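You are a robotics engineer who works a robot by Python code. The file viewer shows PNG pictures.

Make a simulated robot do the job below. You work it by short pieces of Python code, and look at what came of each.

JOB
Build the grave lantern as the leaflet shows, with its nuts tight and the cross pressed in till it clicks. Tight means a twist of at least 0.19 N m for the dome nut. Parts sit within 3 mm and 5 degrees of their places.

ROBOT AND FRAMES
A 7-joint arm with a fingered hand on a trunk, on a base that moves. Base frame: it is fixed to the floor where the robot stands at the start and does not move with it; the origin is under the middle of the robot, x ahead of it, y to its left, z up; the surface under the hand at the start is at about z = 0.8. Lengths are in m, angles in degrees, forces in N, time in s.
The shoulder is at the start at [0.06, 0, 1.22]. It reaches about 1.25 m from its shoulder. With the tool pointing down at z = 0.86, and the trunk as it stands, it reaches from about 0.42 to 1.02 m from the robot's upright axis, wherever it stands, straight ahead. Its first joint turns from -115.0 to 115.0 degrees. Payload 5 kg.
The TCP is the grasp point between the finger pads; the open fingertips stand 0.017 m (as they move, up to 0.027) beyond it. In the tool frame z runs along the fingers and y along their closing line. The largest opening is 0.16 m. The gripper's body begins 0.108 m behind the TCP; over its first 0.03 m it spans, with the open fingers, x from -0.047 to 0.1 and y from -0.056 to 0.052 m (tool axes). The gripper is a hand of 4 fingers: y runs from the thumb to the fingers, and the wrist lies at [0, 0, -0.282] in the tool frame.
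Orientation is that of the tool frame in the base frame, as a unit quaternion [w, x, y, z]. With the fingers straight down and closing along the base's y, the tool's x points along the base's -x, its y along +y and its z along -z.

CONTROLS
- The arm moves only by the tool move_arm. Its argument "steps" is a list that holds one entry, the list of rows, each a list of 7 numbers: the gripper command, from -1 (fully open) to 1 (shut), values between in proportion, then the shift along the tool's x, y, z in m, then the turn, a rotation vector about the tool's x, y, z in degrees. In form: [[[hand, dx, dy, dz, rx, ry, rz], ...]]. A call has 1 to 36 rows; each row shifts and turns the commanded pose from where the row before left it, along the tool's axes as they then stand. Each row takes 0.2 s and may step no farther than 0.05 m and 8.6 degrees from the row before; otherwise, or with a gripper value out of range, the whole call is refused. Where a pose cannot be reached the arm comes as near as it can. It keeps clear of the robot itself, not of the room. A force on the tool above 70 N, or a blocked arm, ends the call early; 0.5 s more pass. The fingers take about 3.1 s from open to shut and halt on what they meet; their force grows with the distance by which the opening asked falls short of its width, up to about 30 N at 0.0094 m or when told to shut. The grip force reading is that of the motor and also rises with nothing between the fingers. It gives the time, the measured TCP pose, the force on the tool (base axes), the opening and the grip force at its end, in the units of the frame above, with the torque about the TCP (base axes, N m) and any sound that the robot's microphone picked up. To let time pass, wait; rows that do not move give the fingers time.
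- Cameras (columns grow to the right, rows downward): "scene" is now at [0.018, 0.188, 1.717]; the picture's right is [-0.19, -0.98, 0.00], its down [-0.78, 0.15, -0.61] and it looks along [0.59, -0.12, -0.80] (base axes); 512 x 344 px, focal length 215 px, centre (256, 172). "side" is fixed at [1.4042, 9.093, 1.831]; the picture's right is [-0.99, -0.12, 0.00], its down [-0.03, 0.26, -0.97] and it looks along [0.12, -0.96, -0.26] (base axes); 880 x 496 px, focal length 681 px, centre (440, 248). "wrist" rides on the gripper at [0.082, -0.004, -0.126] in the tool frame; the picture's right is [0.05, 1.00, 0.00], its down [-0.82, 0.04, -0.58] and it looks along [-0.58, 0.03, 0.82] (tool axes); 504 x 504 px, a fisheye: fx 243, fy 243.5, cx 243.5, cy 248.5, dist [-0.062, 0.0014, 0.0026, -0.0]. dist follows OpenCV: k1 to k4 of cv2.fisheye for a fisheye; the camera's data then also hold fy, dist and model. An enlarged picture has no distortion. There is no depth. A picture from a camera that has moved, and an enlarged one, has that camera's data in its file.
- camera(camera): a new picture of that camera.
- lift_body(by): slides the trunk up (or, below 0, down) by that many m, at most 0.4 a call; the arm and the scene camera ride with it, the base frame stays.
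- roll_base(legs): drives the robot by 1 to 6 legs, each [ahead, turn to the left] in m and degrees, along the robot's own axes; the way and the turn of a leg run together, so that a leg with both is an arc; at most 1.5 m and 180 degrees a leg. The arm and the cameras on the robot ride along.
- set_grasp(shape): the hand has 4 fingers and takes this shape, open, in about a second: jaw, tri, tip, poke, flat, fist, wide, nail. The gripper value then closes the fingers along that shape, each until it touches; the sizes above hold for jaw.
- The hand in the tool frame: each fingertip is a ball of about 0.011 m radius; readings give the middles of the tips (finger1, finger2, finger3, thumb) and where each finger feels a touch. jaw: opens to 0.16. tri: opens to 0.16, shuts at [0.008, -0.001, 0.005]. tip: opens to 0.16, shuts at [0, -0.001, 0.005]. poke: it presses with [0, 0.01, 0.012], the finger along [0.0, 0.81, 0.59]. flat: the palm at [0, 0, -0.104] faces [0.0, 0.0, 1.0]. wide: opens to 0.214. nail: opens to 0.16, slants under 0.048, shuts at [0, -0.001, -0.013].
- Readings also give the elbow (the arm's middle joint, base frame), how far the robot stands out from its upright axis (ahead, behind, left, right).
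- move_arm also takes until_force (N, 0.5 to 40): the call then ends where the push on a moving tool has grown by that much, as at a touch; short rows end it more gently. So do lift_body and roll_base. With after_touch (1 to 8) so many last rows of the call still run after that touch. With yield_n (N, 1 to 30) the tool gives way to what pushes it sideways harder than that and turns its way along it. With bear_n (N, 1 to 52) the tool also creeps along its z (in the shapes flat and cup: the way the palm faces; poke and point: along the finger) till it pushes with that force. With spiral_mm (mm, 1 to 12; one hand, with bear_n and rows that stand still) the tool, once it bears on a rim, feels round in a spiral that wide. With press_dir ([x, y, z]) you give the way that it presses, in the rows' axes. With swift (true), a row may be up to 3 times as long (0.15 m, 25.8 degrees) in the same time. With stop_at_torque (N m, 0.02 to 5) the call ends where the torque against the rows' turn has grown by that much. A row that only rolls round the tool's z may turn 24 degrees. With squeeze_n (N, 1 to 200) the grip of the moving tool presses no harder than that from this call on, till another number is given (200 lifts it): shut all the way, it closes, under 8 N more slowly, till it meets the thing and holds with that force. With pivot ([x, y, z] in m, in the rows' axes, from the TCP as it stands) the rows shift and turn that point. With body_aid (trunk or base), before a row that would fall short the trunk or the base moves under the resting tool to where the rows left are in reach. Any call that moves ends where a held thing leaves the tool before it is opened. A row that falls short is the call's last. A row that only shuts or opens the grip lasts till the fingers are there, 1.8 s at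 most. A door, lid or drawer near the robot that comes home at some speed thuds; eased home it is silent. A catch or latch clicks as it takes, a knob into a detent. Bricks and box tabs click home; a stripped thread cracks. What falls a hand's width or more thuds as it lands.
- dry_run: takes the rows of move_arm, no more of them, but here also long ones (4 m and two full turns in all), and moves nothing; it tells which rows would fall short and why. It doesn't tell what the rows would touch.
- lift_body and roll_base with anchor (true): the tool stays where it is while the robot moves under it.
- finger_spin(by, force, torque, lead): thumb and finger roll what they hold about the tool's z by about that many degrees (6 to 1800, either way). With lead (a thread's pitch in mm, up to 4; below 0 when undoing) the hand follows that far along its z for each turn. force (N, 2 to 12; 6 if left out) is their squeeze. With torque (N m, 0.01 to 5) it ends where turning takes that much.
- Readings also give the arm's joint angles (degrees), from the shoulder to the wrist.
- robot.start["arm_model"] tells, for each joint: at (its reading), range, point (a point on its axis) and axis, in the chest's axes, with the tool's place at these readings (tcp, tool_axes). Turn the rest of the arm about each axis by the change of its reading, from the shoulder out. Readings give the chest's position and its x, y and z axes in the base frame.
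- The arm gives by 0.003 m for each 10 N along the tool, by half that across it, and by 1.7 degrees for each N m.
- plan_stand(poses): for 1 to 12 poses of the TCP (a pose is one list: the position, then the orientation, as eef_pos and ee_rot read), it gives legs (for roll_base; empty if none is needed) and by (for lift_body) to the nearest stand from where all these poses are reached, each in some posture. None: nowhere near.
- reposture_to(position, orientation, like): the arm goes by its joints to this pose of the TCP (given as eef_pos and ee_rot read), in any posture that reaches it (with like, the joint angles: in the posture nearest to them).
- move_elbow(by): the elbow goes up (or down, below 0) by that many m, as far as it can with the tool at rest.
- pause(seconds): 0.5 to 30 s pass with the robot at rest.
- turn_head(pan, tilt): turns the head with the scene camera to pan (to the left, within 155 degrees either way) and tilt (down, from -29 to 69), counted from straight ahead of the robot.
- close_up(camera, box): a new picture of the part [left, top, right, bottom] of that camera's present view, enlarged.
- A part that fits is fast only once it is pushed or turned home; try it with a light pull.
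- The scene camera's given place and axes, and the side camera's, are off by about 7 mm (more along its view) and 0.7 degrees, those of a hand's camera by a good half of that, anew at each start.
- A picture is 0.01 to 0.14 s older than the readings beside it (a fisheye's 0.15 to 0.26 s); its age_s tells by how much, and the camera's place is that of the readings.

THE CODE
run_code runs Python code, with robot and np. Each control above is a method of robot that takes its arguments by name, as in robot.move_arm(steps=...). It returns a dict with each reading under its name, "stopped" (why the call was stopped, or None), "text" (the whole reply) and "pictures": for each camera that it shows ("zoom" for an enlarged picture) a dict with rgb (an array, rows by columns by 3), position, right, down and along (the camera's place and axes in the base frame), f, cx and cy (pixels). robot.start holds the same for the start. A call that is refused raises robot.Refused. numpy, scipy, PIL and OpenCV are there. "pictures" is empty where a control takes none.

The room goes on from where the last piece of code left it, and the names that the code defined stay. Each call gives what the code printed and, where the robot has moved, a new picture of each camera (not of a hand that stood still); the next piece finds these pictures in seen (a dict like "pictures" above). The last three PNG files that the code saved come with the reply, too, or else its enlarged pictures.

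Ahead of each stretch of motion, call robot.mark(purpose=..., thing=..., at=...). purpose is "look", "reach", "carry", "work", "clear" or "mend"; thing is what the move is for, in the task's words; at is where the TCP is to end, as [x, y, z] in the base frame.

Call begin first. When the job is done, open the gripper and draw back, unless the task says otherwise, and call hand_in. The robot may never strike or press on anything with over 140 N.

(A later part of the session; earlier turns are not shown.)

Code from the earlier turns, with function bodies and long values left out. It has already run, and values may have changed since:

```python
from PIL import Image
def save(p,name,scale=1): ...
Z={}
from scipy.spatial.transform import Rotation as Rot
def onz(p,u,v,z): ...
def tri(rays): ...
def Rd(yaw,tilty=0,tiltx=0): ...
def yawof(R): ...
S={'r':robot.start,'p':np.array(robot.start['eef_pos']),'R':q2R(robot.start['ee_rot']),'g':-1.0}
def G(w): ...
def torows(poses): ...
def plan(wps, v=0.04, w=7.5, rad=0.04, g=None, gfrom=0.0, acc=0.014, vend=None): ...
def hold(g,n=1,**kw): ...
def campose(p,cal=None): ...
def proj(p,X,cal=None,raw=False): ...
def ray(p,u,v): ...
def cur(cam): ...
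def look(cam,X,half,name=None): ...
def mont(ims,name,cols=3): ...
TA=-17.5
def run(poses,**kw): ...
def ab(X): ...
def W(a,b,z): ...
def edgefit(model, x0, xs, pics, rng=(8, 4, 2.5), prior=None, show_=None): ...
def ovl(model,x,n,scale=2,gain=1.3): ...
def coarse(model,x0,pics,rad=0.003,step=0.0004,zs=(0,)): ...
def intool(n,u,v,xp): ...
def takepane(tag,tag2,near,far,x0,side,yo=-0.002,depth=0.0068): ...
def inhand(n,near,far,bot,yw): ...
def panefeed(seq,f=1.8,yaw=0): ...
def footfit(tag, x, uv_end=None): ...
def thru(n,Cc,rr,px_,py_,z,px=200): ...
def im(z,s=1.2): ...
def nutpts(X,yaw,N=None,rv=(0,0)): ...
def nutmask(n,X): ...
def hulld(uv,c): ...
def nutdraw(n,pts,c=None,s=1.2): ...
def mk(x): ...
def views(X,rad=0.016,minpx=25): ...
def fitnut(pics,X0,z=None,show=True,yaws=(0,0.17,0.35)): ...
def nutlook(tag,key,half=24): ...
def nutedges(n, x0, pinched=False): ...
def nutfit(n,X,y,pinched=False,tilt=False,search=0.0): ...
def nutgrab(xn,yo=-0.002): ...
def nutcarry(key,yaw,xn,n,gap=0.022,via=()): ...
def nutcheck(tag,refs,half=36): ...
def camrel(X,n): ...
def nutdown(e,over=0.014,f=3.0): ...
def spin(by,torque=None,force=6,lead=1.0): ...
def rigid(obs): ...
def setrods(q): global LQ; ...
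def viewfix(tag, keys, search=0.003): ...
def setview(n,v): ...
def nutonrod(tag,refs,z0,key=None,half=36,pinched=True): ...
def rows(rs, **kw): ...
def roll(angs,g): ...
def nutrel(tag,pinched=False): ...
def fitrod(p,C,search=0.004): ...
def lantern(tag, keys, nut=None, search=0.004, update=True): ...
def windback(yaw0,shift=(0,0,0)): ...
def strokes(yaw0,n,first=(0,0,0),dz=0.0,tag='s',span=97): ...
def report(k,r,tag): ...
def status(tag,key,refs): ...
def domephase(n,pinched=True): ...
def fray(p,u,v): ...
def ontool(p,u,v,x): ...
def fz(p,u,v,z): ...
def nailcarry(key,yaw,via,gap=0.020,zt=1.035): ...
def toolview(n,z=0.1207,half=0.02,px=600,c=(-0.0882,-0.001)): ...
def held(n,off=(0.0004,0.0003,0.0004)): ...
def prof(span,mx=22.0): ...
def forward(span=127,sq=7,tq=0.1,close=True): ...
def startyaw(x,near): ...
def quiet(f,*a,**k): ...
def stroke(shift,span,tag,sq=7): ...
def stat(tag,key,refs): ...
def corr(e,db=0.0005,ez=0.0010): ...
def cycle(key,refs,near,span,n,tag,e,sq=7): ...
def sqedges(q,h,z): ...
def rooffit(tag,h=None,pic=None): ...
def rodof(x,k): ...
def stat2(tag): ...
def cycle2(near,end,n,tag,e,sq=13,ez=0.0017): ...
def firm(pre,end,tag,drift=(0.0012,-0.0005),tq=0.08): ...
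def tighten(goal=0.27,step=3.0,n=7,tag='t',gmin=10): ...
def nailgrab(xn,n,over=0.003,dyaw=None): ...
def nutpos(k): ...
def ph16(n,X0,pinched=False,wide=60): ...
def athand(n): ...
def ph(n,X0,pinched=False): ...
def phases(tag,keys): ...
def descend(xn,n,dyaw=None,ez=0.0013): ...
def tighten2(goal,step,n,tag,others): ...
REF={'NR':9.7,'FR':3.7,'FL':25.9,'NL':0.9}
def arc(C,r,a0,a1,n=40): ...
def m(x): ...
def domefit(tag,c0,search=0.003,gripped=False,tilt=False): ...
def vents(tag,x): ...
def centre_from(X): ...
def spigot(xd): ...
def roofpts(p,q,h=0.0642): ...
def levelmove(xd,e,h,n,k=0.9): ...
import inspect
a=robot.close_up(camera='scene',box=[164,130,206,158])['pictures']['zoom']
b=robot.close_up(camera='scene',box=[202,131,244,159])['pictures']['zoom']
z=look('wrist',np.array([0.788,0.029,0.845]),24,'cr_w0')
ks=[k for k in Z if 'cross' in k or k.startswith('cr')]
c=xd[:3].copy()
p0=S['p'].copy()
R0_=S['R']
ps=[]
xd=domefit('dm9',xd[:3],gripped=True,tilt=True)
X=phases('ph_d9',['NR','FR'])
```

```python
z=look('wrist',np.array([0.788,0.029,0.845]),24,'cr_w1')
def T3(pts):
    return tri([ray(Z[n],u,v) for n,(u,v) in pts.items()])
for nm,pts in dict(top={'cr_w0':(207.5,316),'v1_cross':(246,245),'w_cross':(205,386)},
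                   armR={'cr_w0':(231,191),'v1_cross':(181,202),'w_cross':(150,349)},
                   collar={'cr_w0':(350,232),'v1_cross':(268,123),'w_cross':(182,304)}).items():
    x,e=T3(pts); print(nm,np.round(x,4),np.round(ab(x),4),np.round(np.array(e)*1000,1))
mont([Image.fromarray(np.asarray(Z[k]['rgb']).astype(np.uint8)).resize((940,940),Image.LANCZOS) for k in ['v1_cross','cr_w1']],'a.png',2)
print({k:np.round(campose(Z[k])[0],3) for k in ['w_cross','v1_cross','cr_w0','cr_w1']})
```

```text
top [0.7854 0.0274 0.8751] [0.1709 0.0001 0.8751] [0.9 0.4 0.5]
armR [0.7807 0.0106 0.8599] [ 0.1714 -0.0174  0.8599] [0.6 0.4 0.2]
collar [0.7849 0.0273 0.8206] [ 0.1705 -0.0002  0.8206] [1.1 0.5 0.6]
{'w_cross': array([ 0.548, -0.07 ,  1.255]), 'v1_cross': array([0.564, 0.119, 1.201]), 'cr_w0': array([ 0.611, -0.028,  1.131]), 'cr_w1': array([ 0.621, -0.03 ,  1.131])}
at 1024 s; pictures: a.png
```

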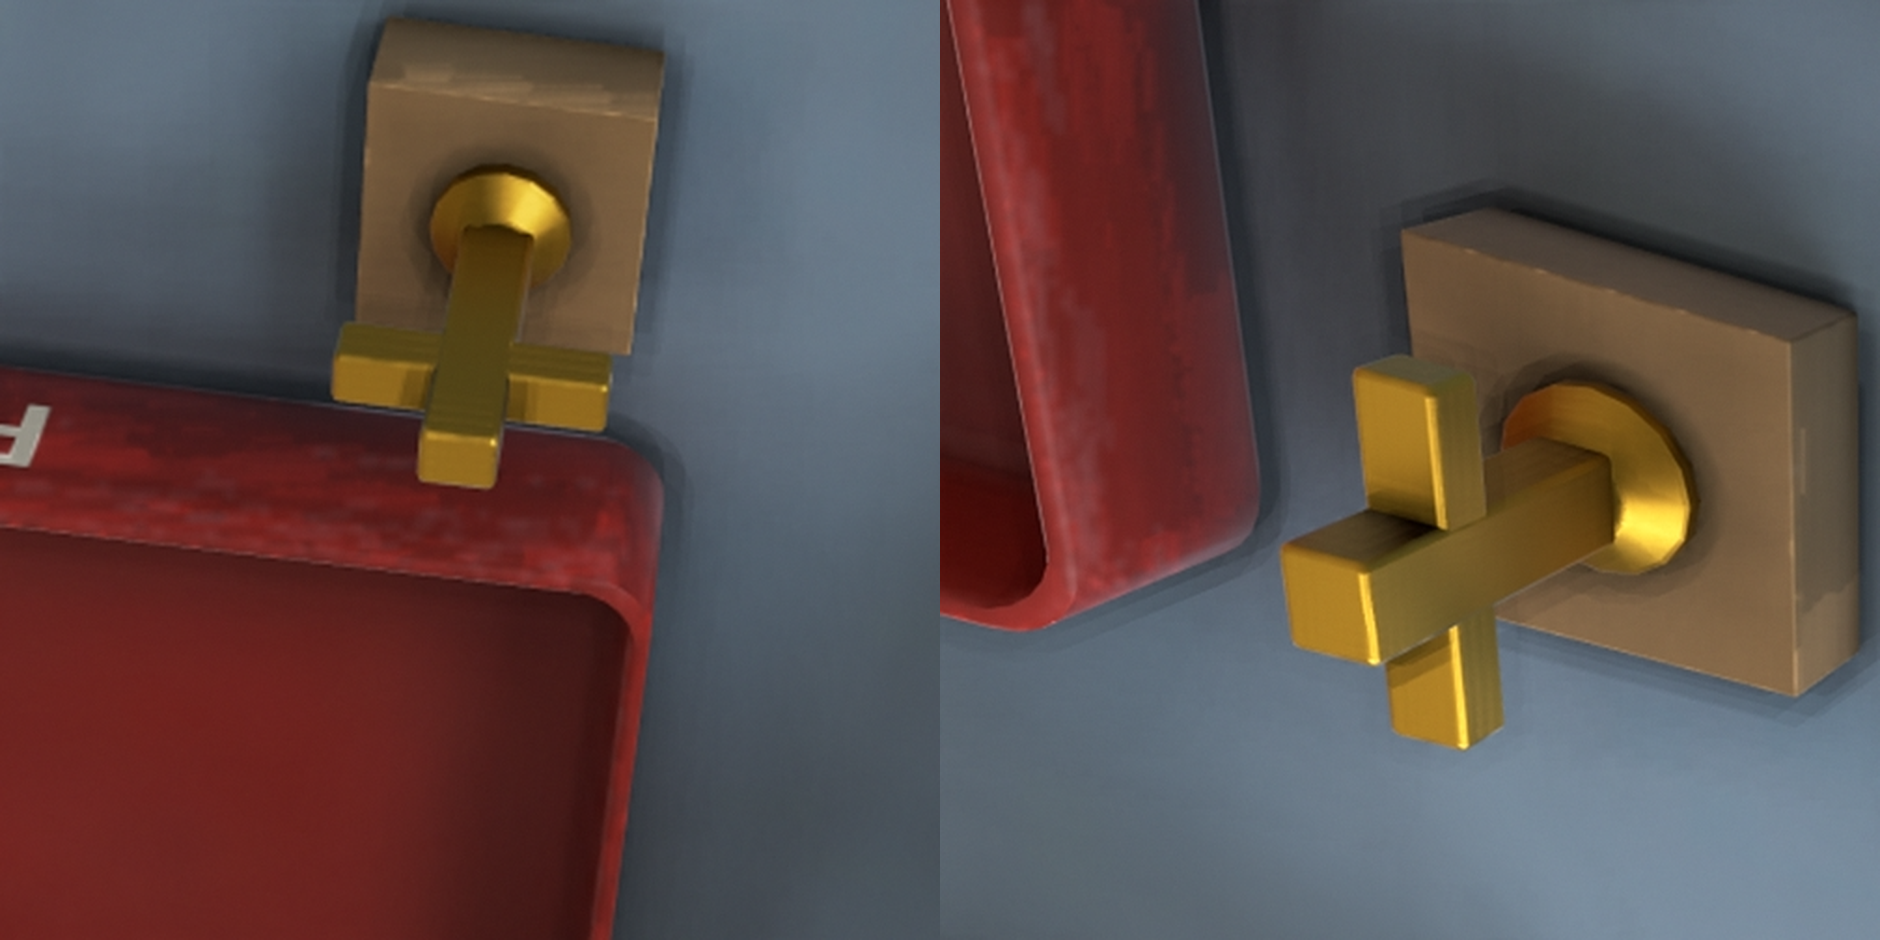

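```python
CD=dict(ht=0.0045,hw=0.0045,L=0.018,z1=-0.012,z2=-0.021,ha=0.004,zc=-0.056,rc=0.010)
def crossedges(d):
    E=[]; ht,hw,L,z1,z2,ha,zc,rc=[d[k] for k in('ht','hw','L','z1','z2','ha','zc','rc')]
    def box(lo,hi,tag):
        for axn in range(3):
            o=[i for i in range(3) if i!=axn]
            for s0 in(0,1):
                for s1 in(0,1):
                    p=np.zeros(3);q=np.zeros(3); p[axn]=lo[axn]+0.0008;q[axn]=hi[axn]-0.0008
                    for i,s in zip(o,(s0,s1)): p[i]=q[i]=(lo,hi)[s][i]
                    n0=np.zeros(3);n0[o[0]]=2*s0-1;n1=np.zeros(3);n1[o[1]]=2*s1-1
                    if tag=='s' and axn!=2 and p[2]<-0.01: continue
                    E.append((np.linspace(p,q,40 if (hi[axn]-lo[axn])>0.02 else 10),n0,n1))
    B=[(np.array([-ht,-hw,zc+0.007]),np.array([ht,hw,0])),(np.array([-ha,-L,z2]),np.array([ha,L,z1]))]
    box(*B[0],'s'); box(*B[1],'a')
    E.append((arc([0,0,zc],rc,0,360,73),None,None))
    return E,B
def crossmodel(pics,pose,d,sil=True,mask=None):
    c,Q=pose; E,B=crossedges(d); sel=[]
    for n in pics:
        o=Q.inv().apply(campose(Z[n])[0]-c)
        for j,(pts,n0,n1) in enumerate(E):
            v=o-pts; vis=np.ones(len(pts),bool)
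            if n0 is not None:
                f0,f1=(v@n0).mean()>0,(v@n1).mean()>0
                if not(f0 or f1) or (sil and f0 and f1): continue
            for lo,hi in B:
                t0=(lo+2e-4-pts)/v; t1=(hi-2e-4-pts)/v; tn=np.minimum(t0,t1).max(1); tx=np.maximum(t0,t1).min(1); vis&=~((tx>tn)&(tx>0))
            if mask: vis&=mask(n,pts)
            idx=np.where(vis)[0]
            for s in np.split(idx,np.where(np.diff(idx)>1)[0]+1):
                if len(s)>=4: sel.append((n,j,s[1:-1] if len(s)>7 else s))
    return sel
def crosspts(sel,pose,d):
    E,_=crossedges(d); return [(n,pose[0]+pose[1].apply(E[j][0][s])) for n,j,s in sel]
pics=['cr_w0','cr_w1','v1_cross','w_cross']; keys=list(CD)
pose=(np.array([0.7852,0.0273,0.8755]),Rot.from_euler('z',TA,degrees=True))
sel=crossmodel(pics,pose,CD)
def m(x):
    d=dict(zip(keys,x[6:14])); Q=Rot.from_rotvec([x[4],x[5],0])*Rot.from_euler('z',x[3]); out=[]
    for i,n in enumerate(pics):
        off=np.r_[x[14+2*(i-1):16+2*(i-1)],0] if i else 0
        out+=crosspts([s for s in sel if s[0]==n],(x[:3]+off,Q),d)
    return out
x=np.r_[pose[0],np.radians(TA),0,0,[CD[k] for k in keys],np.zeros(6)]
x=edgefit(m,x,[.001]*3+[.02]*3+[.001]*14,pics,rng=(9,6,4,3),prior=lambda x:np.r_[x[14:]/0.0007,x[4:6]/0.01])
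print(np.round(x[:3],4),np.degrees(x[3:6]),dict(zip(keys,np.round(x[6:14]*1000,1))),np.round(x[14:]*1000,1)); xc0=x.copy()
mont([ovl(m,x,n,1.8,1.2) for n in pics],'a.png',2)
```

```text
edgefit median px 0.30
[0.7873 0.0277 0.8746] [-17.2104  -0.0486  -0.1368] {'ht': np.float64(3.6), 'hw': np.float64(4.7), 'L': np.float64(17.8), 'z1': np.float64(-15.2), 'z2': np.float64(-23.7), 'ha': np.float64(3.4), 'zc': np.float64(-55.7), 'rc': np.float64(9.8)} [-0.7 -0.5 -1.3 -0.9 -1.3  0.3]
at 1024 s; pictures: a.png
```

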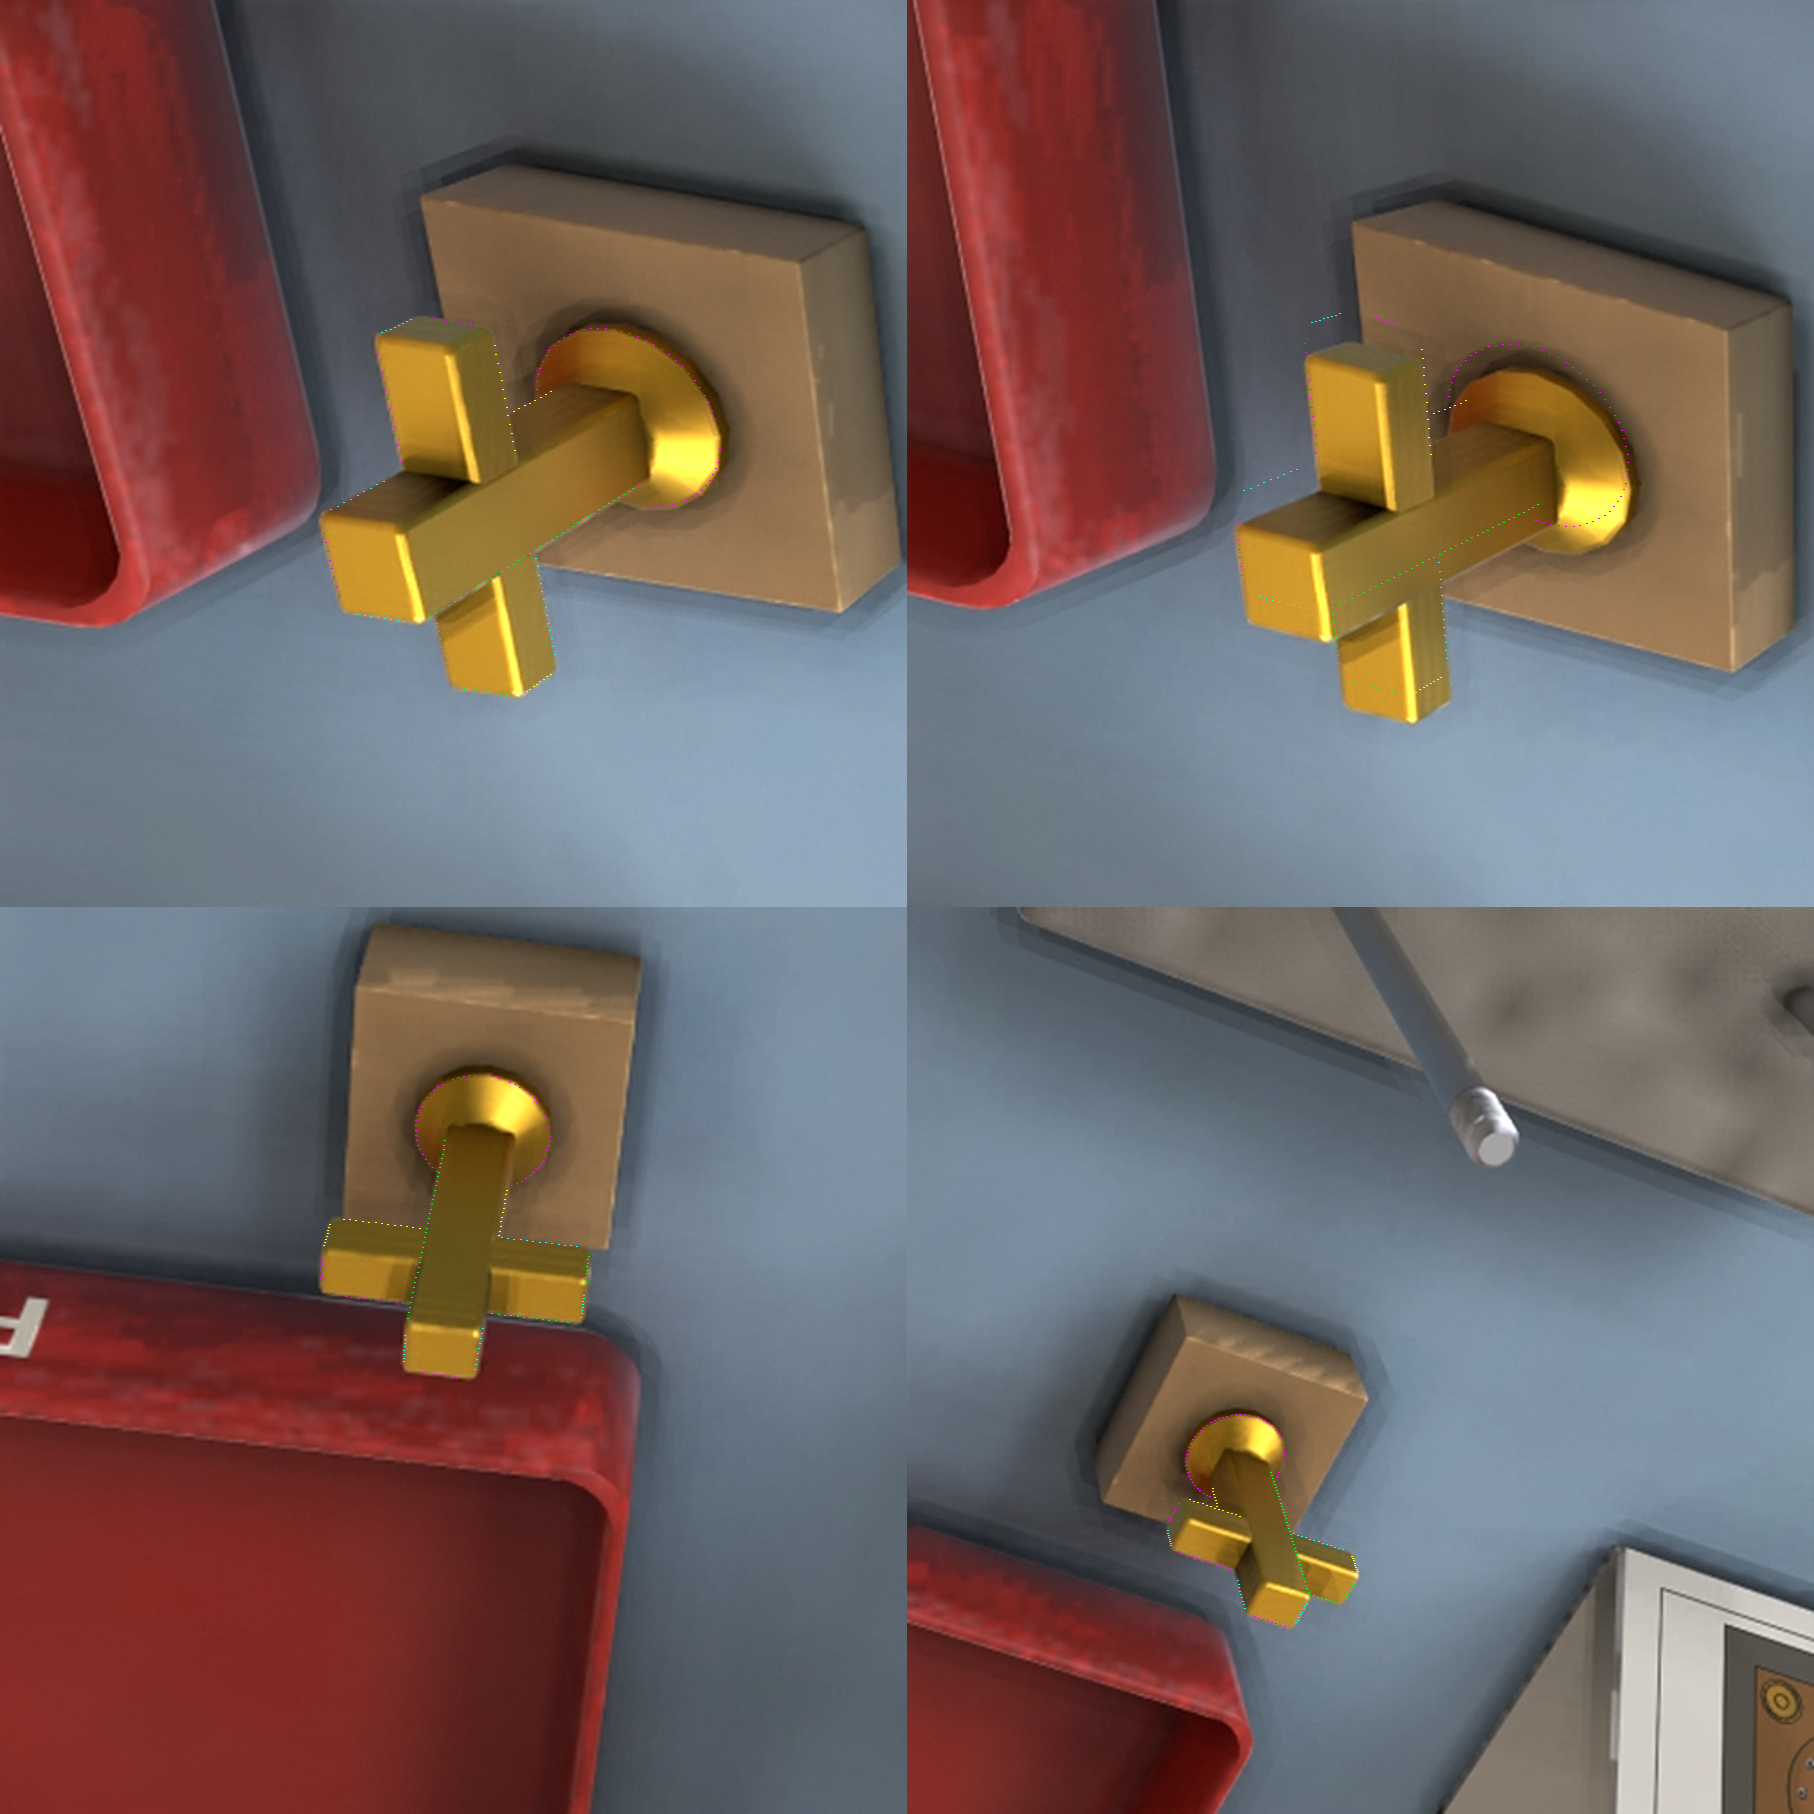

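```python
CD=dict(zip(keys,xc0[6:14]))
seen_=set()
for k,z in Z.items():
    rd=z.get('rd')
    if not rd or 'fingertips' not in rd: continue
    key=(rd.get('shape'),round(rd['width']*250),rd['gripper_force']>6)
    if key in seen_ or rd['width']>0.07: continue
    seen_.add(key)
    print(k,rd.get('shape'),rd['width'],rd['gripper_force'],rd['fingertips'],rd.get('touch'))
print(S['r']['text'])
print([np.round(ab(nutpos(k)),3) for k in REF])
```

```text
v6_cup jaw 0.0656 0.0 [[0.0298, 0.0428, 0.006], [-0.0005, 0.0436, 0.006], [-0.03, 0.0422, 0.0061], [-0.0005, -0.0454, 0.0041]] None
v7_cup jaw 0.0312 0.0 [[0.0297, 0.0249, 0.0058], [-0.0001, 0.0299, 0.0066], [-0.0301, 0.0292, 0.006], [0.0001, -0.0267, 0.004]] [None, [0.0028, 0.0279, 0.018], [-0.0343, 0.028, 0.0195], None]
v10_cup jaw 0.0357 12.4 [[0.0304, 0.0236, 0.0048], [0.0004, 0.0327, 0.007], [-0.0301, 0.0241, 0.0048], [-0.0006, -0.0283, 0.0035]] [None, [-0.0006, 0.0248, 0.0065], None, [0.0019, -0.0182, 0.0042]]
v12_cup jaw 0.0316 7.4 [[0.0298, 0.0245, 0.0056], [0.0001, 0.0312, 0.0068], [-0.0296, 0.024, 0.0055], [0.0002, -0.0295, 0.004]] [None, [-0.0012, 0.0229, 0.0062], None, [0.0021, -0.0194, 0.0049]]
v15_cup jaw 0.0534 0.1 [[0.03, 0.0362, 0.0059], [0.0, 0.0367, 0.0058], [-0.0302, 0.0364, 0.0059], [0.0, -0.0395, 0.0038]] None
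v16_c jaw 0.0563 0.1 [[0.0306, 0.0381, 0.0058], [-0.0001, 0.0382, 0.0065], [-0.0298, 0.0384, 0.0062], [0.0002, -0.0412, 0.0038]] None
v18_c jaw 0.0269 11.8 [[0.0299, 0.019, 0.0051], [0.0002, 0.028, 0.0073], [-0.0303, 0.019, 0.0042], [0.0009, -0.025, 0.0031]] [None, [-0.0003, 0.02, 0.0059], None, [-0.001, -0.0151, 0.004]]
v19_c jaw 0.0231 9.4 [[0.0293, 0.0167, 0.0058], [0.0002, 0.028, 0.008], [-0.03, 0.0171, 0.0049], [-0.0001, -0.025, 0.004]] [None, [0.0002, 0.02, 0.0067], None, [-0.0005, -0.0152, 0.0051]]
v21_c jaw 0.0496 0.1 [[0.0299, 0.0355, 0.0059], [0.0, 0.0359, 0.0071], [-0.0303, 0.0353, 0.0059], [-0.0004, -0.0371, 0.0035]] None
v24_g jaw 0.0463 10.0 [[0.0306, 0.0291, 0.0059], [0.0002, 0.0394, 0.0071], [-0.0297, 0.0288, 0.0048], [-0.0003, -0.0369, 0.0042]] [[0.0221, 0.0232, 0.005], [0.0, 0.0307, 0.0074], None, [0.0001, -0.0264, 0.0039]]
v28_post1 jaw 0.0383 0.2 [[0.0301, 0.0294, 0.0056], [0.0002, 0.029, 0.0057], [-0.03, 0.0301, 0.0061], [0.0001, -0.032, 0.0039]] None
v30_p jaw 0.0146 22.4 [[0.0299, 0.0094, 0.0027], [0.0003, 0.0235, 0.0063], [-0.03, 0.0092, 0.0031], [0.0002, -0.0154, 0.0018]] [None, [-0.001, 0.0168, 0.0072], None, [-0.0013, -0.0053, 0.0031]]
v31_p jaw 0.0103 9.6 [[0.0294, 0.0101, 0.005], [-0.0001, 0.0225, 0.0084], [-0.03, 0.0103, 0.0048], [0.0, -0.0177, 0.0042]] [None, [-0.0014, 0.0142, 0.0081], None, [-0.0012, -0.008, 0.0043]]
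v37_post3 jaw 0.0425 0.1 [[0.0293, 0.0309, 0.0071], [-0.0003, 0.0327, 0.0058], [-0.03, 0.0315, 0.0068], [0.0, -0.0333, 0.0039]] None
v45_rodNR jaw 0.0095 14.4 [[0.03, 0.0101, 0.0036], [-0.0001, 0.0219, 0.0081], [-0.0306, 0.0099, 0.0036], [-0.0005, -0.018, 0.0044]] [None, [0.0003, 0.0146, 0.0067], None, [0.0, -0.0077, 0.0047]]
v55_p tip 0.0186 0.0 [[0.0298, 0.1246, -0.0149], [0.0001, 0.0191, 0.0057], [-0.0299, 0.1229, -0.0138], [-0.0004, -0.0213, 0.0036]] None
v57_p tip 0.0013 14.1 [[0.0296, 0.1044, 0.0006], [-0.0003, 0.0076, 0.0057], [-0.0301, 0.1067, -0.0006], [0.0001, -0.0118, 0.0029]] [[0.0306, 0.0925, -0.0075], [0.0001, -0.0007, 0.0052], [-0.0305, 0.0932, -0.006], [0.0004, -0.0026, 0.0034]]
v72_p tip 0.0155 0.2 [[0.0298, 0.1251, -0.0152], [0.0001, 0.0174, 0.0062], [-0.0298, 0.1251, -0.0149], [0.0001, -0.0205, 0.0035]] None
v91_n tip 0.0396 0.0 [[0.03, 0.1199, -0.012], [0.001, 0.0278, 0.0065], [-0.0295, 0.1249, -0.0145], [-0.0002, -0.0348, 0.0045]] None
v93_n tip 0.0218 8.9 [[0.0303, 0.1111, -0.0039], [0.0002, 0.0186, 0.0058], [-0.0298, 0.1111, -0.0039], [-0.0001, -0.0215, 0.0031]] [None, [0.0009, 0.011, 0.0052], None, [-0.0009, -0.0126, 0.0042]]
v96_rodFR tip 0.0297 0.1 [[0.0305, 0.1232, -0.0125], [0.0001, 0.0259, 0.0069], [-0.0303, 0.1242, -0.0136], [0.0002, -0.0274, 0.0035]] None
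v98_rodFR tip 0.0358 0.1 [[0.0305, 0.122, -0.0132], [0.0002, 0.0277, 0.0057], [-0.0302, 0.1248, -0.0154], [0.0, -0.0295, 0.0042]] None
v1020_n tip 0.0262 7.0 [[0.0301, 0.104, -0.0005], [0.0001, 0.0202, 0.0048], [-0.0303, 0.1061, -0.0003], [0.0003, -0.0244, 0.0034]] [None, [0.0005, 0.0114, 0.0045], None, [0.0083, -0.0284, 0.0181]]
v103x-2_n tip 0.0248 6.7 [[0.0304, 0.0954, 0.0042], [0.0001, 0.0202, 0.0048], [-0.0307, 0.0945, 0.0034], [0.0003, -0.0244, 0.0034]] [None, [0.0, 0.0116, 0.0046], None, [0.0073, -0.0266, 0.0177]]
v104x0_n tip 0.0325 0.1 [[0.0304, 0.1242, -0.0137], [-0.0002, 0.0274, 0.0057], [-0.0303, 0.1232, -0.0131], [-0.0001, -0.0295, 0.0044]] None
v110x1_n tip 0.0164 28.4 [[0.0305, 0.0959, 0.0039], [0.0, 0.0149, 0.0043], [-0.0297, 0.0968, 0.0038], [-0.0007, -0.0152, 0.0015]] [None, [-0.0045, 0.0104, 0.0121], None, [-0.0032, -0.0087, 0.0035]]
v111_p nail 0.0361 0.1 [[0.0297, 0.1254, -0.0155], [0.0002, 0.028, -0.0101], [-0.0301, 0.1224, -0.0144], [0.0001, -0.0313, -0.0136]] None
v113x0_n nail 0.0299 0.0 [[0.0297, 0.1254, -0.0155], [-0.0006, 0.0263, -0.0119], [-0.0295, 0.1229, -0.0126], [-0.0001, -0.0237, -0.0143]] None
v115x1_n nail 0.0149 8.9 [[0.0296, 0.1064, -0.0008], [0.0005, 0.0158, -0.0117], [-0.029, 0.1093, -0.003], [-0.0002, -0.0219, -0.0139]] [None, [-0.0012, 0.0107, -0.012], None, [0.0015, -0.0129, -0.0143]]
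v116x0_n nail 0.0132 19.7 [[0.03, 0.1057, -0.0002], [0.0005, 0.0158, -0.0117], [-0.0304, 0.0951, 0.0039], [-0.0007, -0.0211, -0.0149]] [None, [-0.0018, 0.0101, -0.012], None, [0.0015, -0.013, -0.0148]]
c3x0_n nail 0.0194 9.0 [[0.0298, 0.1074, -0.0014], [-0.0009, 0.019, -0.0113], [-0.0295, 0.0949, 0.0048], [0.0002, -0.0231, -0.014]] [None, [0.0012, 0.0115, -0.0119], None, [-0.0006, -0.0122, -0.0144]]
d1o_n nail 0.0312 0.0 [[0.0298, 0.1238, -0.0154], [-0.0008, 0.0263, -0.0115], [-0.0299, 0.125, -0.0149], [0.0002, -0.0285, -0.0142]] None
j4x0_n nail 0.0212 0.0 [[0.0302, 0.1237, -0.0154], [-0.0004, 0.0227, -0.0109], [-0.0297, 0.1226, -0.0119], [0.0006, -0.0204, -0.0132]] None
dm1 nail 0.0394 0.0 [[0.0301, 0.1232, -0.0127], [-0.0004, 0.0311, -0.0112], [-0.0303, 0.1254, -0.0143], [-0.0002, -0.0342, -0.0148]] None
time_s: 1023.7
eef_pos: [0.6208, 0.0591, 1.0066]
ee_rot: [-0.008, -0.687, 0.727, 0.013]
contact_force: [0.3, -0.7, -2.9]
moment: [-0.01, 0.04, 0.02]
width: 0.013
gripper_force: 9.2
shape: nail
fingertips: [[0.0297, 0.108, -0.0008], [0.0003, 0.0168, -0.0116], [-0.0301, 0.0951, 0.0055], [-0.0002, -0.0208, -0.0128]]
touch: [-, [-0.0022, 0.0101, -0.0021], -, [-0.0011, -0.0116, -0.0019]]
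joint angles: [28.8, 35.1, 43.2, 116.9, -34.0, 43.0, -141.0]
elbow: [0.3458, -0.1254, 1.6098]
joints allow a turn about the tool's z of: [360.0, -60.0]
trunk travel left (down, up): [-0.572, 0.418]
robot x, y, heading: [-0.0034, 0.0003, 0.2]
stands out: [0.711, 0.31, 0.35, 0.35]
chest position: [-0.0005, 0.0, 1.2174]
chest axes: [[1.0, 0.0, -0.0002], [0.0, 1.0, -0.0001], [0.0002, 0.0001, 1.0]]
head pan, tilt: [-11.1, 52.7]
[array([-0.05 , -0.058,  0.973]), array([ 0.049, -0.073,  0.973]), array([0.064, 0.026, 0.973]), array([-0.035,  0.04 ,  0.973])]
at 1024 s; pictures: none, as the robot has not moved
```

```python
robot.mark(purpose='clear',thing='dome',at=[0.622,0.060,1.055])
r=hold(G(0.042),1)
CP=np.array([0.7864,0.0274,0.8746]); YC=-197.3
wps=[(np.array([0.6225,0.060,1.06]),Rd(84)),(W(0.06,-0.01,1.078),Rd(-50)),(W(0.15,-0.004,1.06),Rd(-165)),(np.r_[CP[:2],0.99],Rd(YC)),(np.r_[CP[:2],0.897],Rd(YC))]
ps=plan(wps,v=0.034,w=12,rad=0.03,g=G(0.026),gfrom=0.35,acc=0.011); print(len(ps))
for q in ps[:8]: print(np.round(q[0],3),round(yawof(q[1]),1))
print(robot.dry_run(steps=[torows(ps)])['text'][:600])
```

```text
t 1025.5 pos [0.6209, 0.0591, 1.0065] yaw 86.60 zax [-0.0295  0.0079] F [0.0, 1.2, -0.8] M [0.03, -0.01, -0.02] w 0.0401 gf 0.1 | err mm [-2.  -0.7  1. ]
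   >> mean force: [0.03, 0.17, -0.33]
30
[0.623 0.06  1.016] 86.0
[0.623 0.06  1.038] 85.0
[0.631 0.059 1.057] 78.8
[0.633 0.058 1.06 ] 67.0
[0.637 0.058 1.063] 55.1
[0.64  0.057 1.065] 43.3
[0.644 0.056 1.067] 31.4
[0.649 0.056 1.069] 19.5
every row is in reach
fingertips at the last pose, as now bent (base frame): [[0.777, -0.1, 0.912], [0.776, -0.002, 0.908], [0.719, -0.083, 0.912], [0.795, 0.06, 0.911]]
at 1026 s; pictures: scene, wrist, side
```

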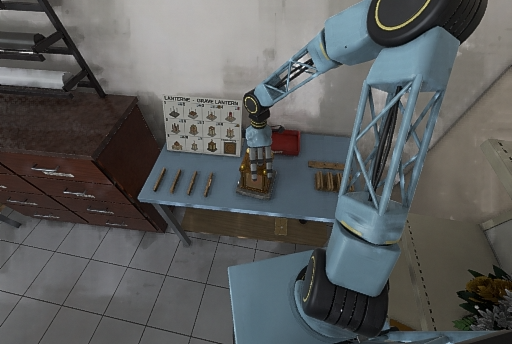

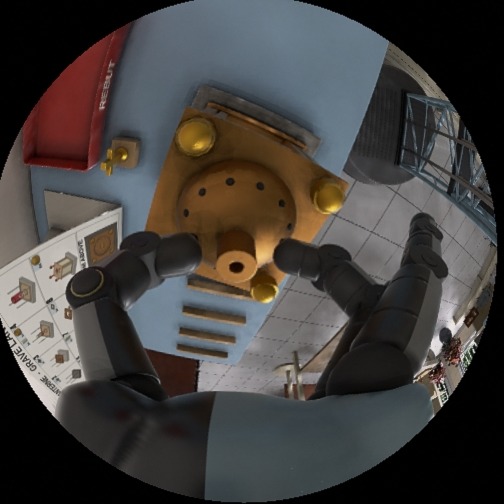

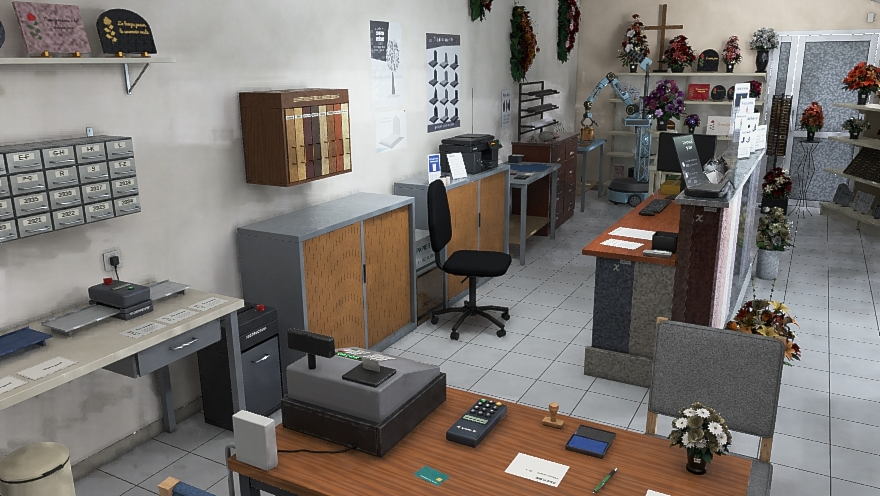

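```python
xd=domefit('dm10',xd[:3],gripped=False,tilt=True); print('vents',vents('dm10',xd))
robot.mark(purpose='reach',thing='cross',at=[float(CP[0]),float(CP[1]),0.897])
r=run(ps+[ps[-1]],swift=True)
z=look('wrist',CP-[0,0,0.025],62,'cr1'); 
z2=look('scene',CP-[0,0,0.01],16,'cr1s')
mont([Image.fromarray(np.asarray(z['rgb']).astype(np.uint8)).resize((900,900)),Image.fromarray(np.asarray(z2['rgb']).astype(np.uint8)).resize((900,605))],'a.png',2)
```

```text
edgefit median px 0.20
dome top [0.624  0.0608 1.0256] from grip point mm [-1.4  0.2  0.6] tilt [0.1695 0.0843]
vents 4.232160279382021
t 1032.0 pos [0.7841, 0.0266, 0.8968] yaw 162.62 zax [0.0003 0.002 ] F [-0.3, 0.3, -0.5] M [-0.02, -0.02, 0.02] w 0.0265 gf 0.0 | err mm [-2.3 -0.8 -0.2]
at 1032 s; pictures: scene, wrist, side, a.png
```

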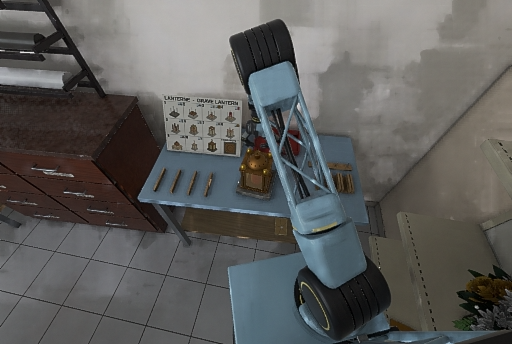

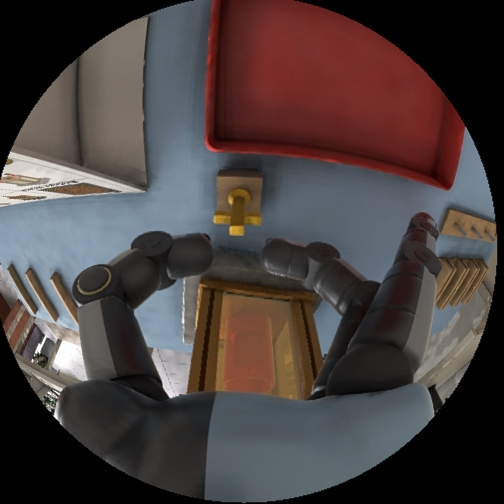

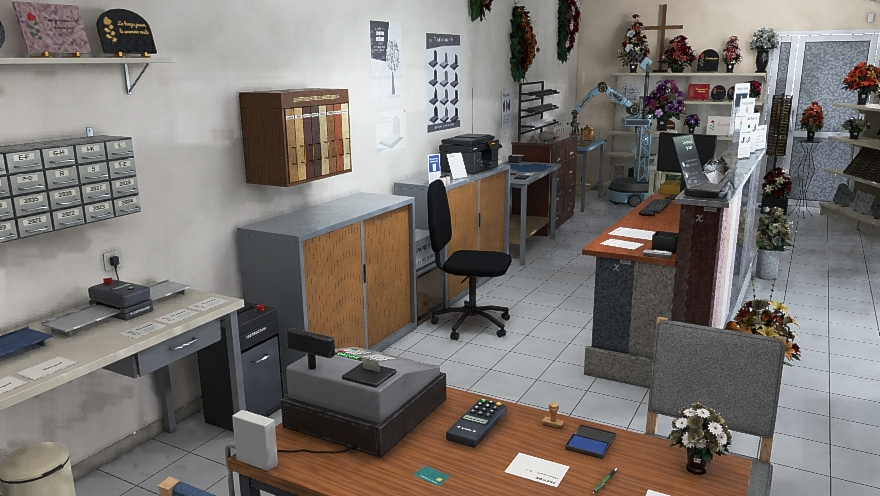

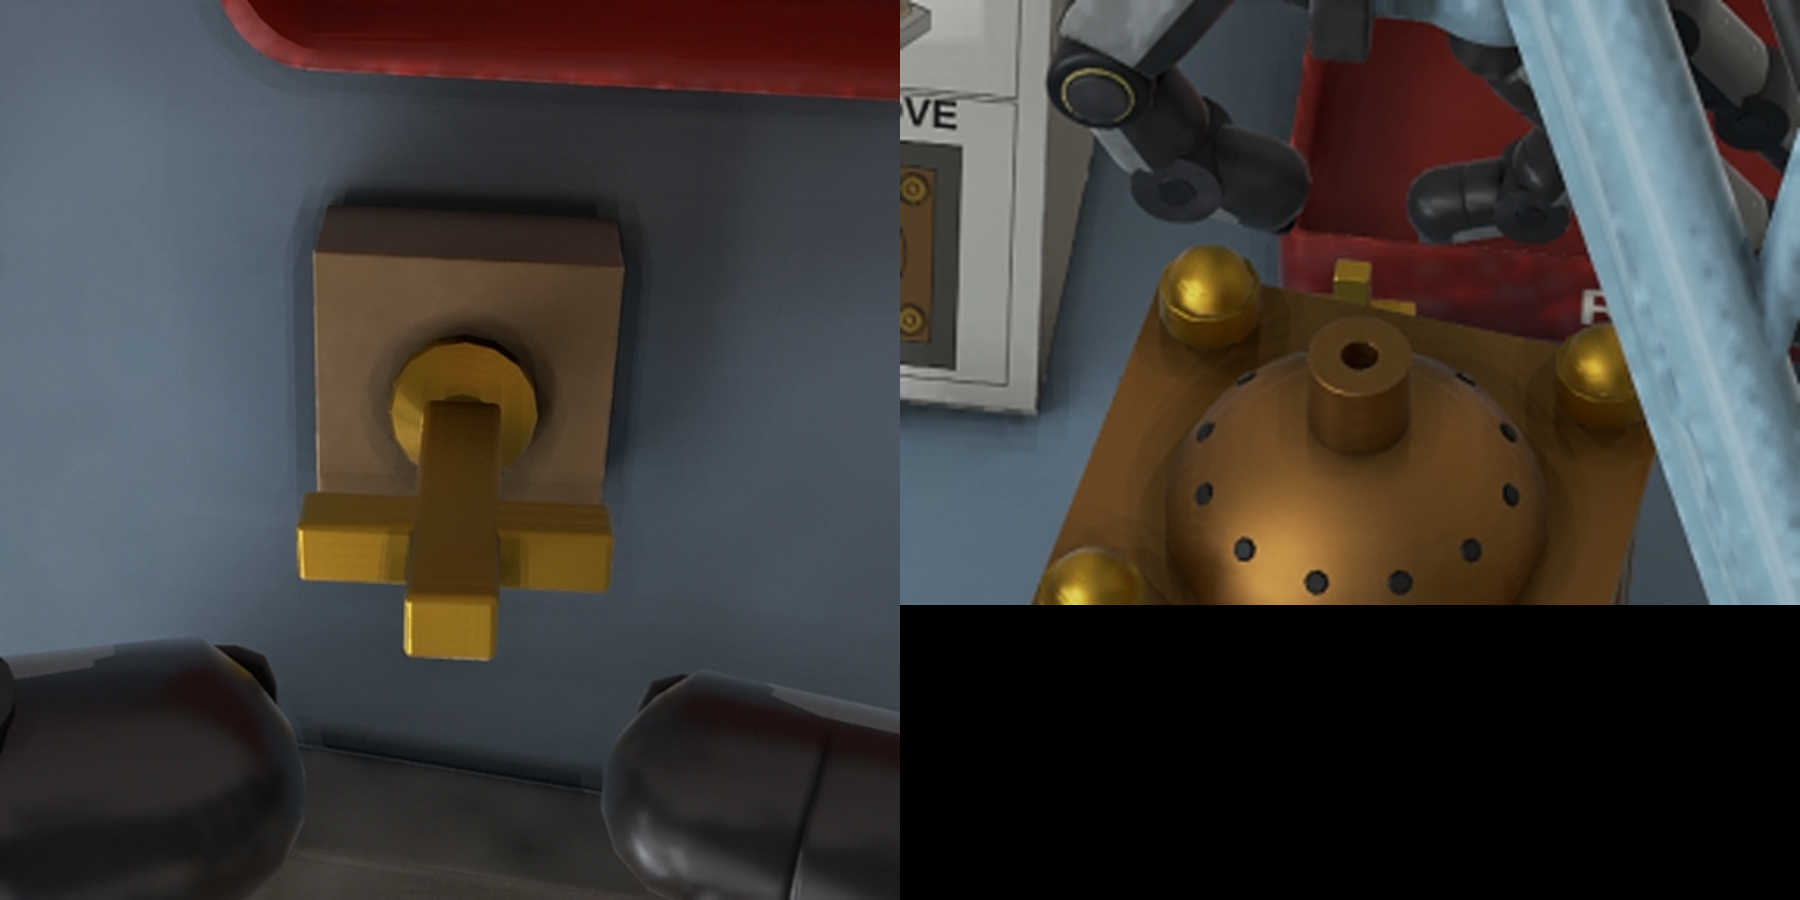

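```python
look('wrist',CP-[0,0,0.025],42,'cr1n')
pics=['cr1n','cr_w0','v1_cross']
def pose_of(x): return (np.array(x[:3]),Rot.from_rotvec([x[4],x[5],0])*Rot.from_euler('z',x[3]))
x=np.r_[CP,np.radians(-17.3),0,0]
sel=crossmodel(['cr1n'],pose_of(x),CD)
m1=lambda x:crosspts(sel,(np.array(x[:3]),Rot.from_euler('z',-17.3,degrees=True)),CD)
d=coarse(m1,x[:3],['cr1n'],rad=0.004,step=0.0004); print(d); x[:3]+=d
sel=crossmodel(pics,pose_of(x),CD)
def m(x):
    d=dict(zip(keys,x[6:14])); c,Q=pose_of(x); out=[]
    for i,n in enumerate(pics):
        off=np.r_[x[14+2*(i-1):16+2*(i-1)],0] if i else 0
        out+=crosspts([s for s in sel if s[0]==n],(c+off,Q),d)
    return out
x=np.r_[x,[CD[k] for k in keys],xc0[:2]-x[:2],xc0[:2]+xc0[16:18]-x[:2]]
x=edgefit(m,x,[.001]*3+[.02]*3+[.001]*12,pics,rng=(9,6,4,3),prior=lambda x:np.r_[x[14:]/0.0005,x[4:6]/0.01])
print(np.round(x[:3],4),np.degrees(x[3:6]),dict(zip(keys,np.round(x[6:14]*1000,1))),np.round(x[14:]*1000,1)); xc1=x.copy()
mont([ovl(m,x,n,1.8,1.4) for n in pics[:2]],'a.png',2)
print('camrel',camrel(x[:3],'cr1n')*1000)
pw=cur('wrist')
for uv in [(213,152),(300,158),(380,172),(448,189)]:
    print([np.round(ab(fz(pw,*uv,zz)),3) for zz in(0.835,0.845)])
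```

```text
[-0.004   0.0012  0.    ]
edgefit median px 0.37
[0.7849 0.0273 0.881 ] [-17.3156   0.0024  -0.0634] {'ht': np.float64(3.1), 'hw': np.float64(4.8), 'L': np.float64(17.5), 'z1': np.float64(-15.5), 'z2': np.float64(-24.0), 'ha': np.float64(3.3), 'zc': np.float64(-55.1), 'rc': np.float64(9.7)} [-1.5 -0.8 -2.8  1.2]
camrel [-87.0535  -1.6501 141.1364]
[array([0.215, 0.022, 0.835]), array([0.217, 0.021, 0.845])]
[array([ 0.214, -0.047,  0.835]), array([ 0.217, -0.045,  0.845])]
[array([ 0.214, -0.124,  0.835]), array([ 0.216, -0.118,  0.845])]
[array([ 0.217, -0.23 ,  0.835]), array([ 0.219, -0.218,  0.845])]
at 1032 s; pictures: a.png
```

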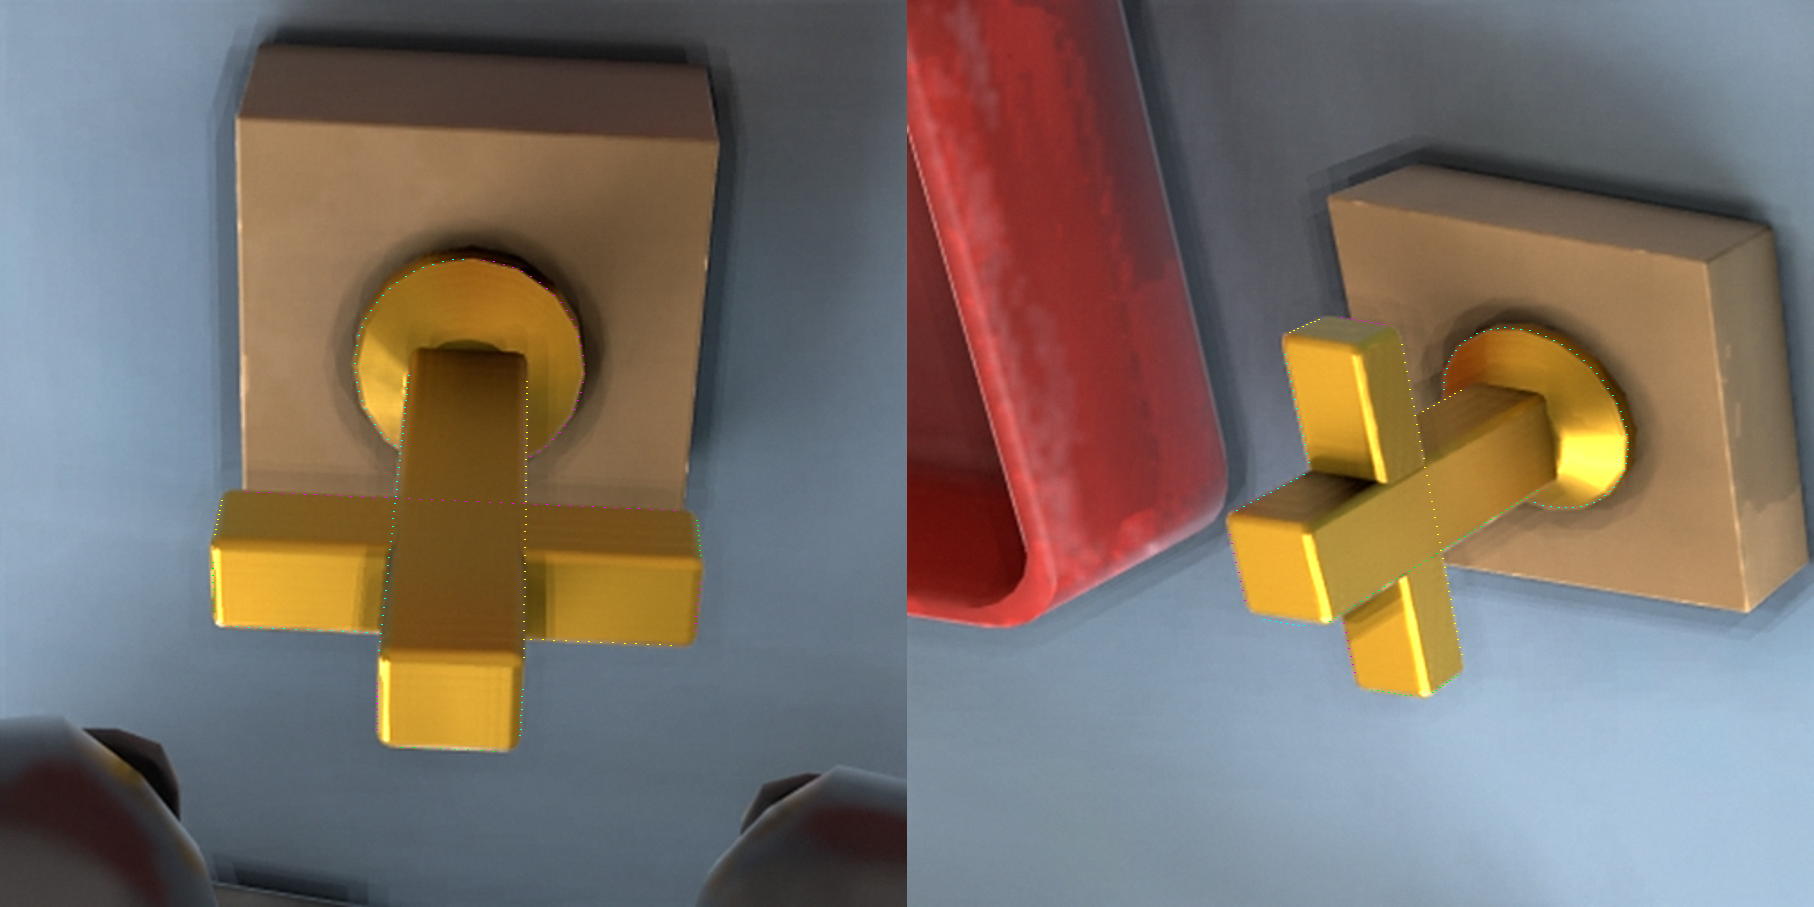

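```python
p=Z['cr1n']; s=1.8
for tz in (0.798,0.800,0.802):
    b0,b1=onz(p,263/s,45/s,tz),onz(p,706/s,68/s,tz); print('bottom',np.round(ab(b0),4),np.round(ab(b1),4),np.linalg.norm(b1-b0))
for tz in (0.814,0.818,0.822,0.824):
    b0,b1=onz(p,238/s,118/s,tz),onz(p,718/s,141/s,tz); print('top',np.round(ab(b0),4),np.round(ab(b1),4),np.linalg.norm(b1-b0))
# same corners from the other pictures
for nm,pts in dict(farL={'cr1n':(238/s,118/s),'v1_cross':(630/1.865,353/1.865)},farR={'cr1n':(718/s,141/s),'cr_w0':(235,110),'cr_w1':((1403-940)/1.865,235/1.865)},
                   top={'cr1n':(450/s,702/s),'cr_w0':(207.5,316),'v1_cross':(246,245),'w_cross':(205,386),'cr_w1':((1332-940)/1.865,603/1.865)}).items():
    x_,e=T3(pts); print(nm,np.round(ab(x_),4),np.round(np.array(e)*1000,1))
q=Z['cr1s']; k=q['rgb'].shape[1]/900
x_,e=tri([ray(q,(1353-900)*k,270*k),ray(p,450/s,702/s)]); print('scene',x_,e, 'dome top in scene',proj(q,xd[:3])/k+[900,0])
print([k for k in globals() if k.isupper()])
```

```text
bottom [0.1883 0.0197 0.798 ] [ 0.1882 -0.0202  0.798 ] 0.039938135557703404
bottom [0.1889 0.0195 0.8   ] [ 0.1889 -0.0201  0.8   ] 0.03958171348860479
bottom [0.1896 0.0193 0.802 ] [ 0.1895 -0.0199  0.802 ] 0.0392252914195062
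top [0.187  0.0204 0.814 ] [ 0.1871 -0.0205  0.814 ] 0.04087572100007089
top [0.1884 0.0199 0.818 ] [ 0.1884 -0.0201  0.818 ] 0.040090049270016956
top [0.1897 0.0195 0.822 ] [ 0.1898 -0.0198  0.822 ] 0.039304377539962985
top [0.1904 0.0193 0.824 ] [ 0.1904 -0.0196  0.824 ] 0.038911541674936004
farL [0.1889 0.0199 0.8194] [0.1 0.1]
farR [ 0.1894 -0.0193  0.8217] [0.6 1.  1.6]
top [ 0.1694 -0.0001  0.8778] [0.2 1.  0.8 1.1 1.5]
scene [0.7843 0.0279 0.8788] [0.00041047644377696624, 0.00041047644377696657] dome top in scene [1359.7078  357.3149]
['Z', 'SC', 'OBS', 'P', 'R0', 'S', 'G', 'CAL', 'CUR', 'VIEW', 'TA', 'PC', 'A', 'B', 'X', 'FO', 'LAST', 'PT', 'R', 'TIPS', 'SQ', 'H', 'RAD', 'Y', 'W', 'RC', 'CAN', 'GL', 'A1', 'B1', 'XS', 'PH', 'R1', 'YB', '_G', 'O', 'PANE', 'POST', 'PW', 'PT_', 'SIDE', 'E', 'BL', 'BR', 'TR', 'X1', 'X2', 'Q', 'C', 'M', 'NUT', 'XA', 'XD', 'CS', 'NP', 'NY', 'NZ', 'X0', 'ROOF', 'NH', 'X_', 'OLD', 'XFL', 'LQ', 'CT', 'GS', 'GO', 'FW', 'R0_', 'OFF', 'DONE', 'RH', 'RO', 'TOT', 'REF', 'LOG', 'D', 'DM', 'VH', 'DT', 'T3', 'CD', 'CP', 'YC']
at 1032 s; pictures: none, as the robot has not moved
```

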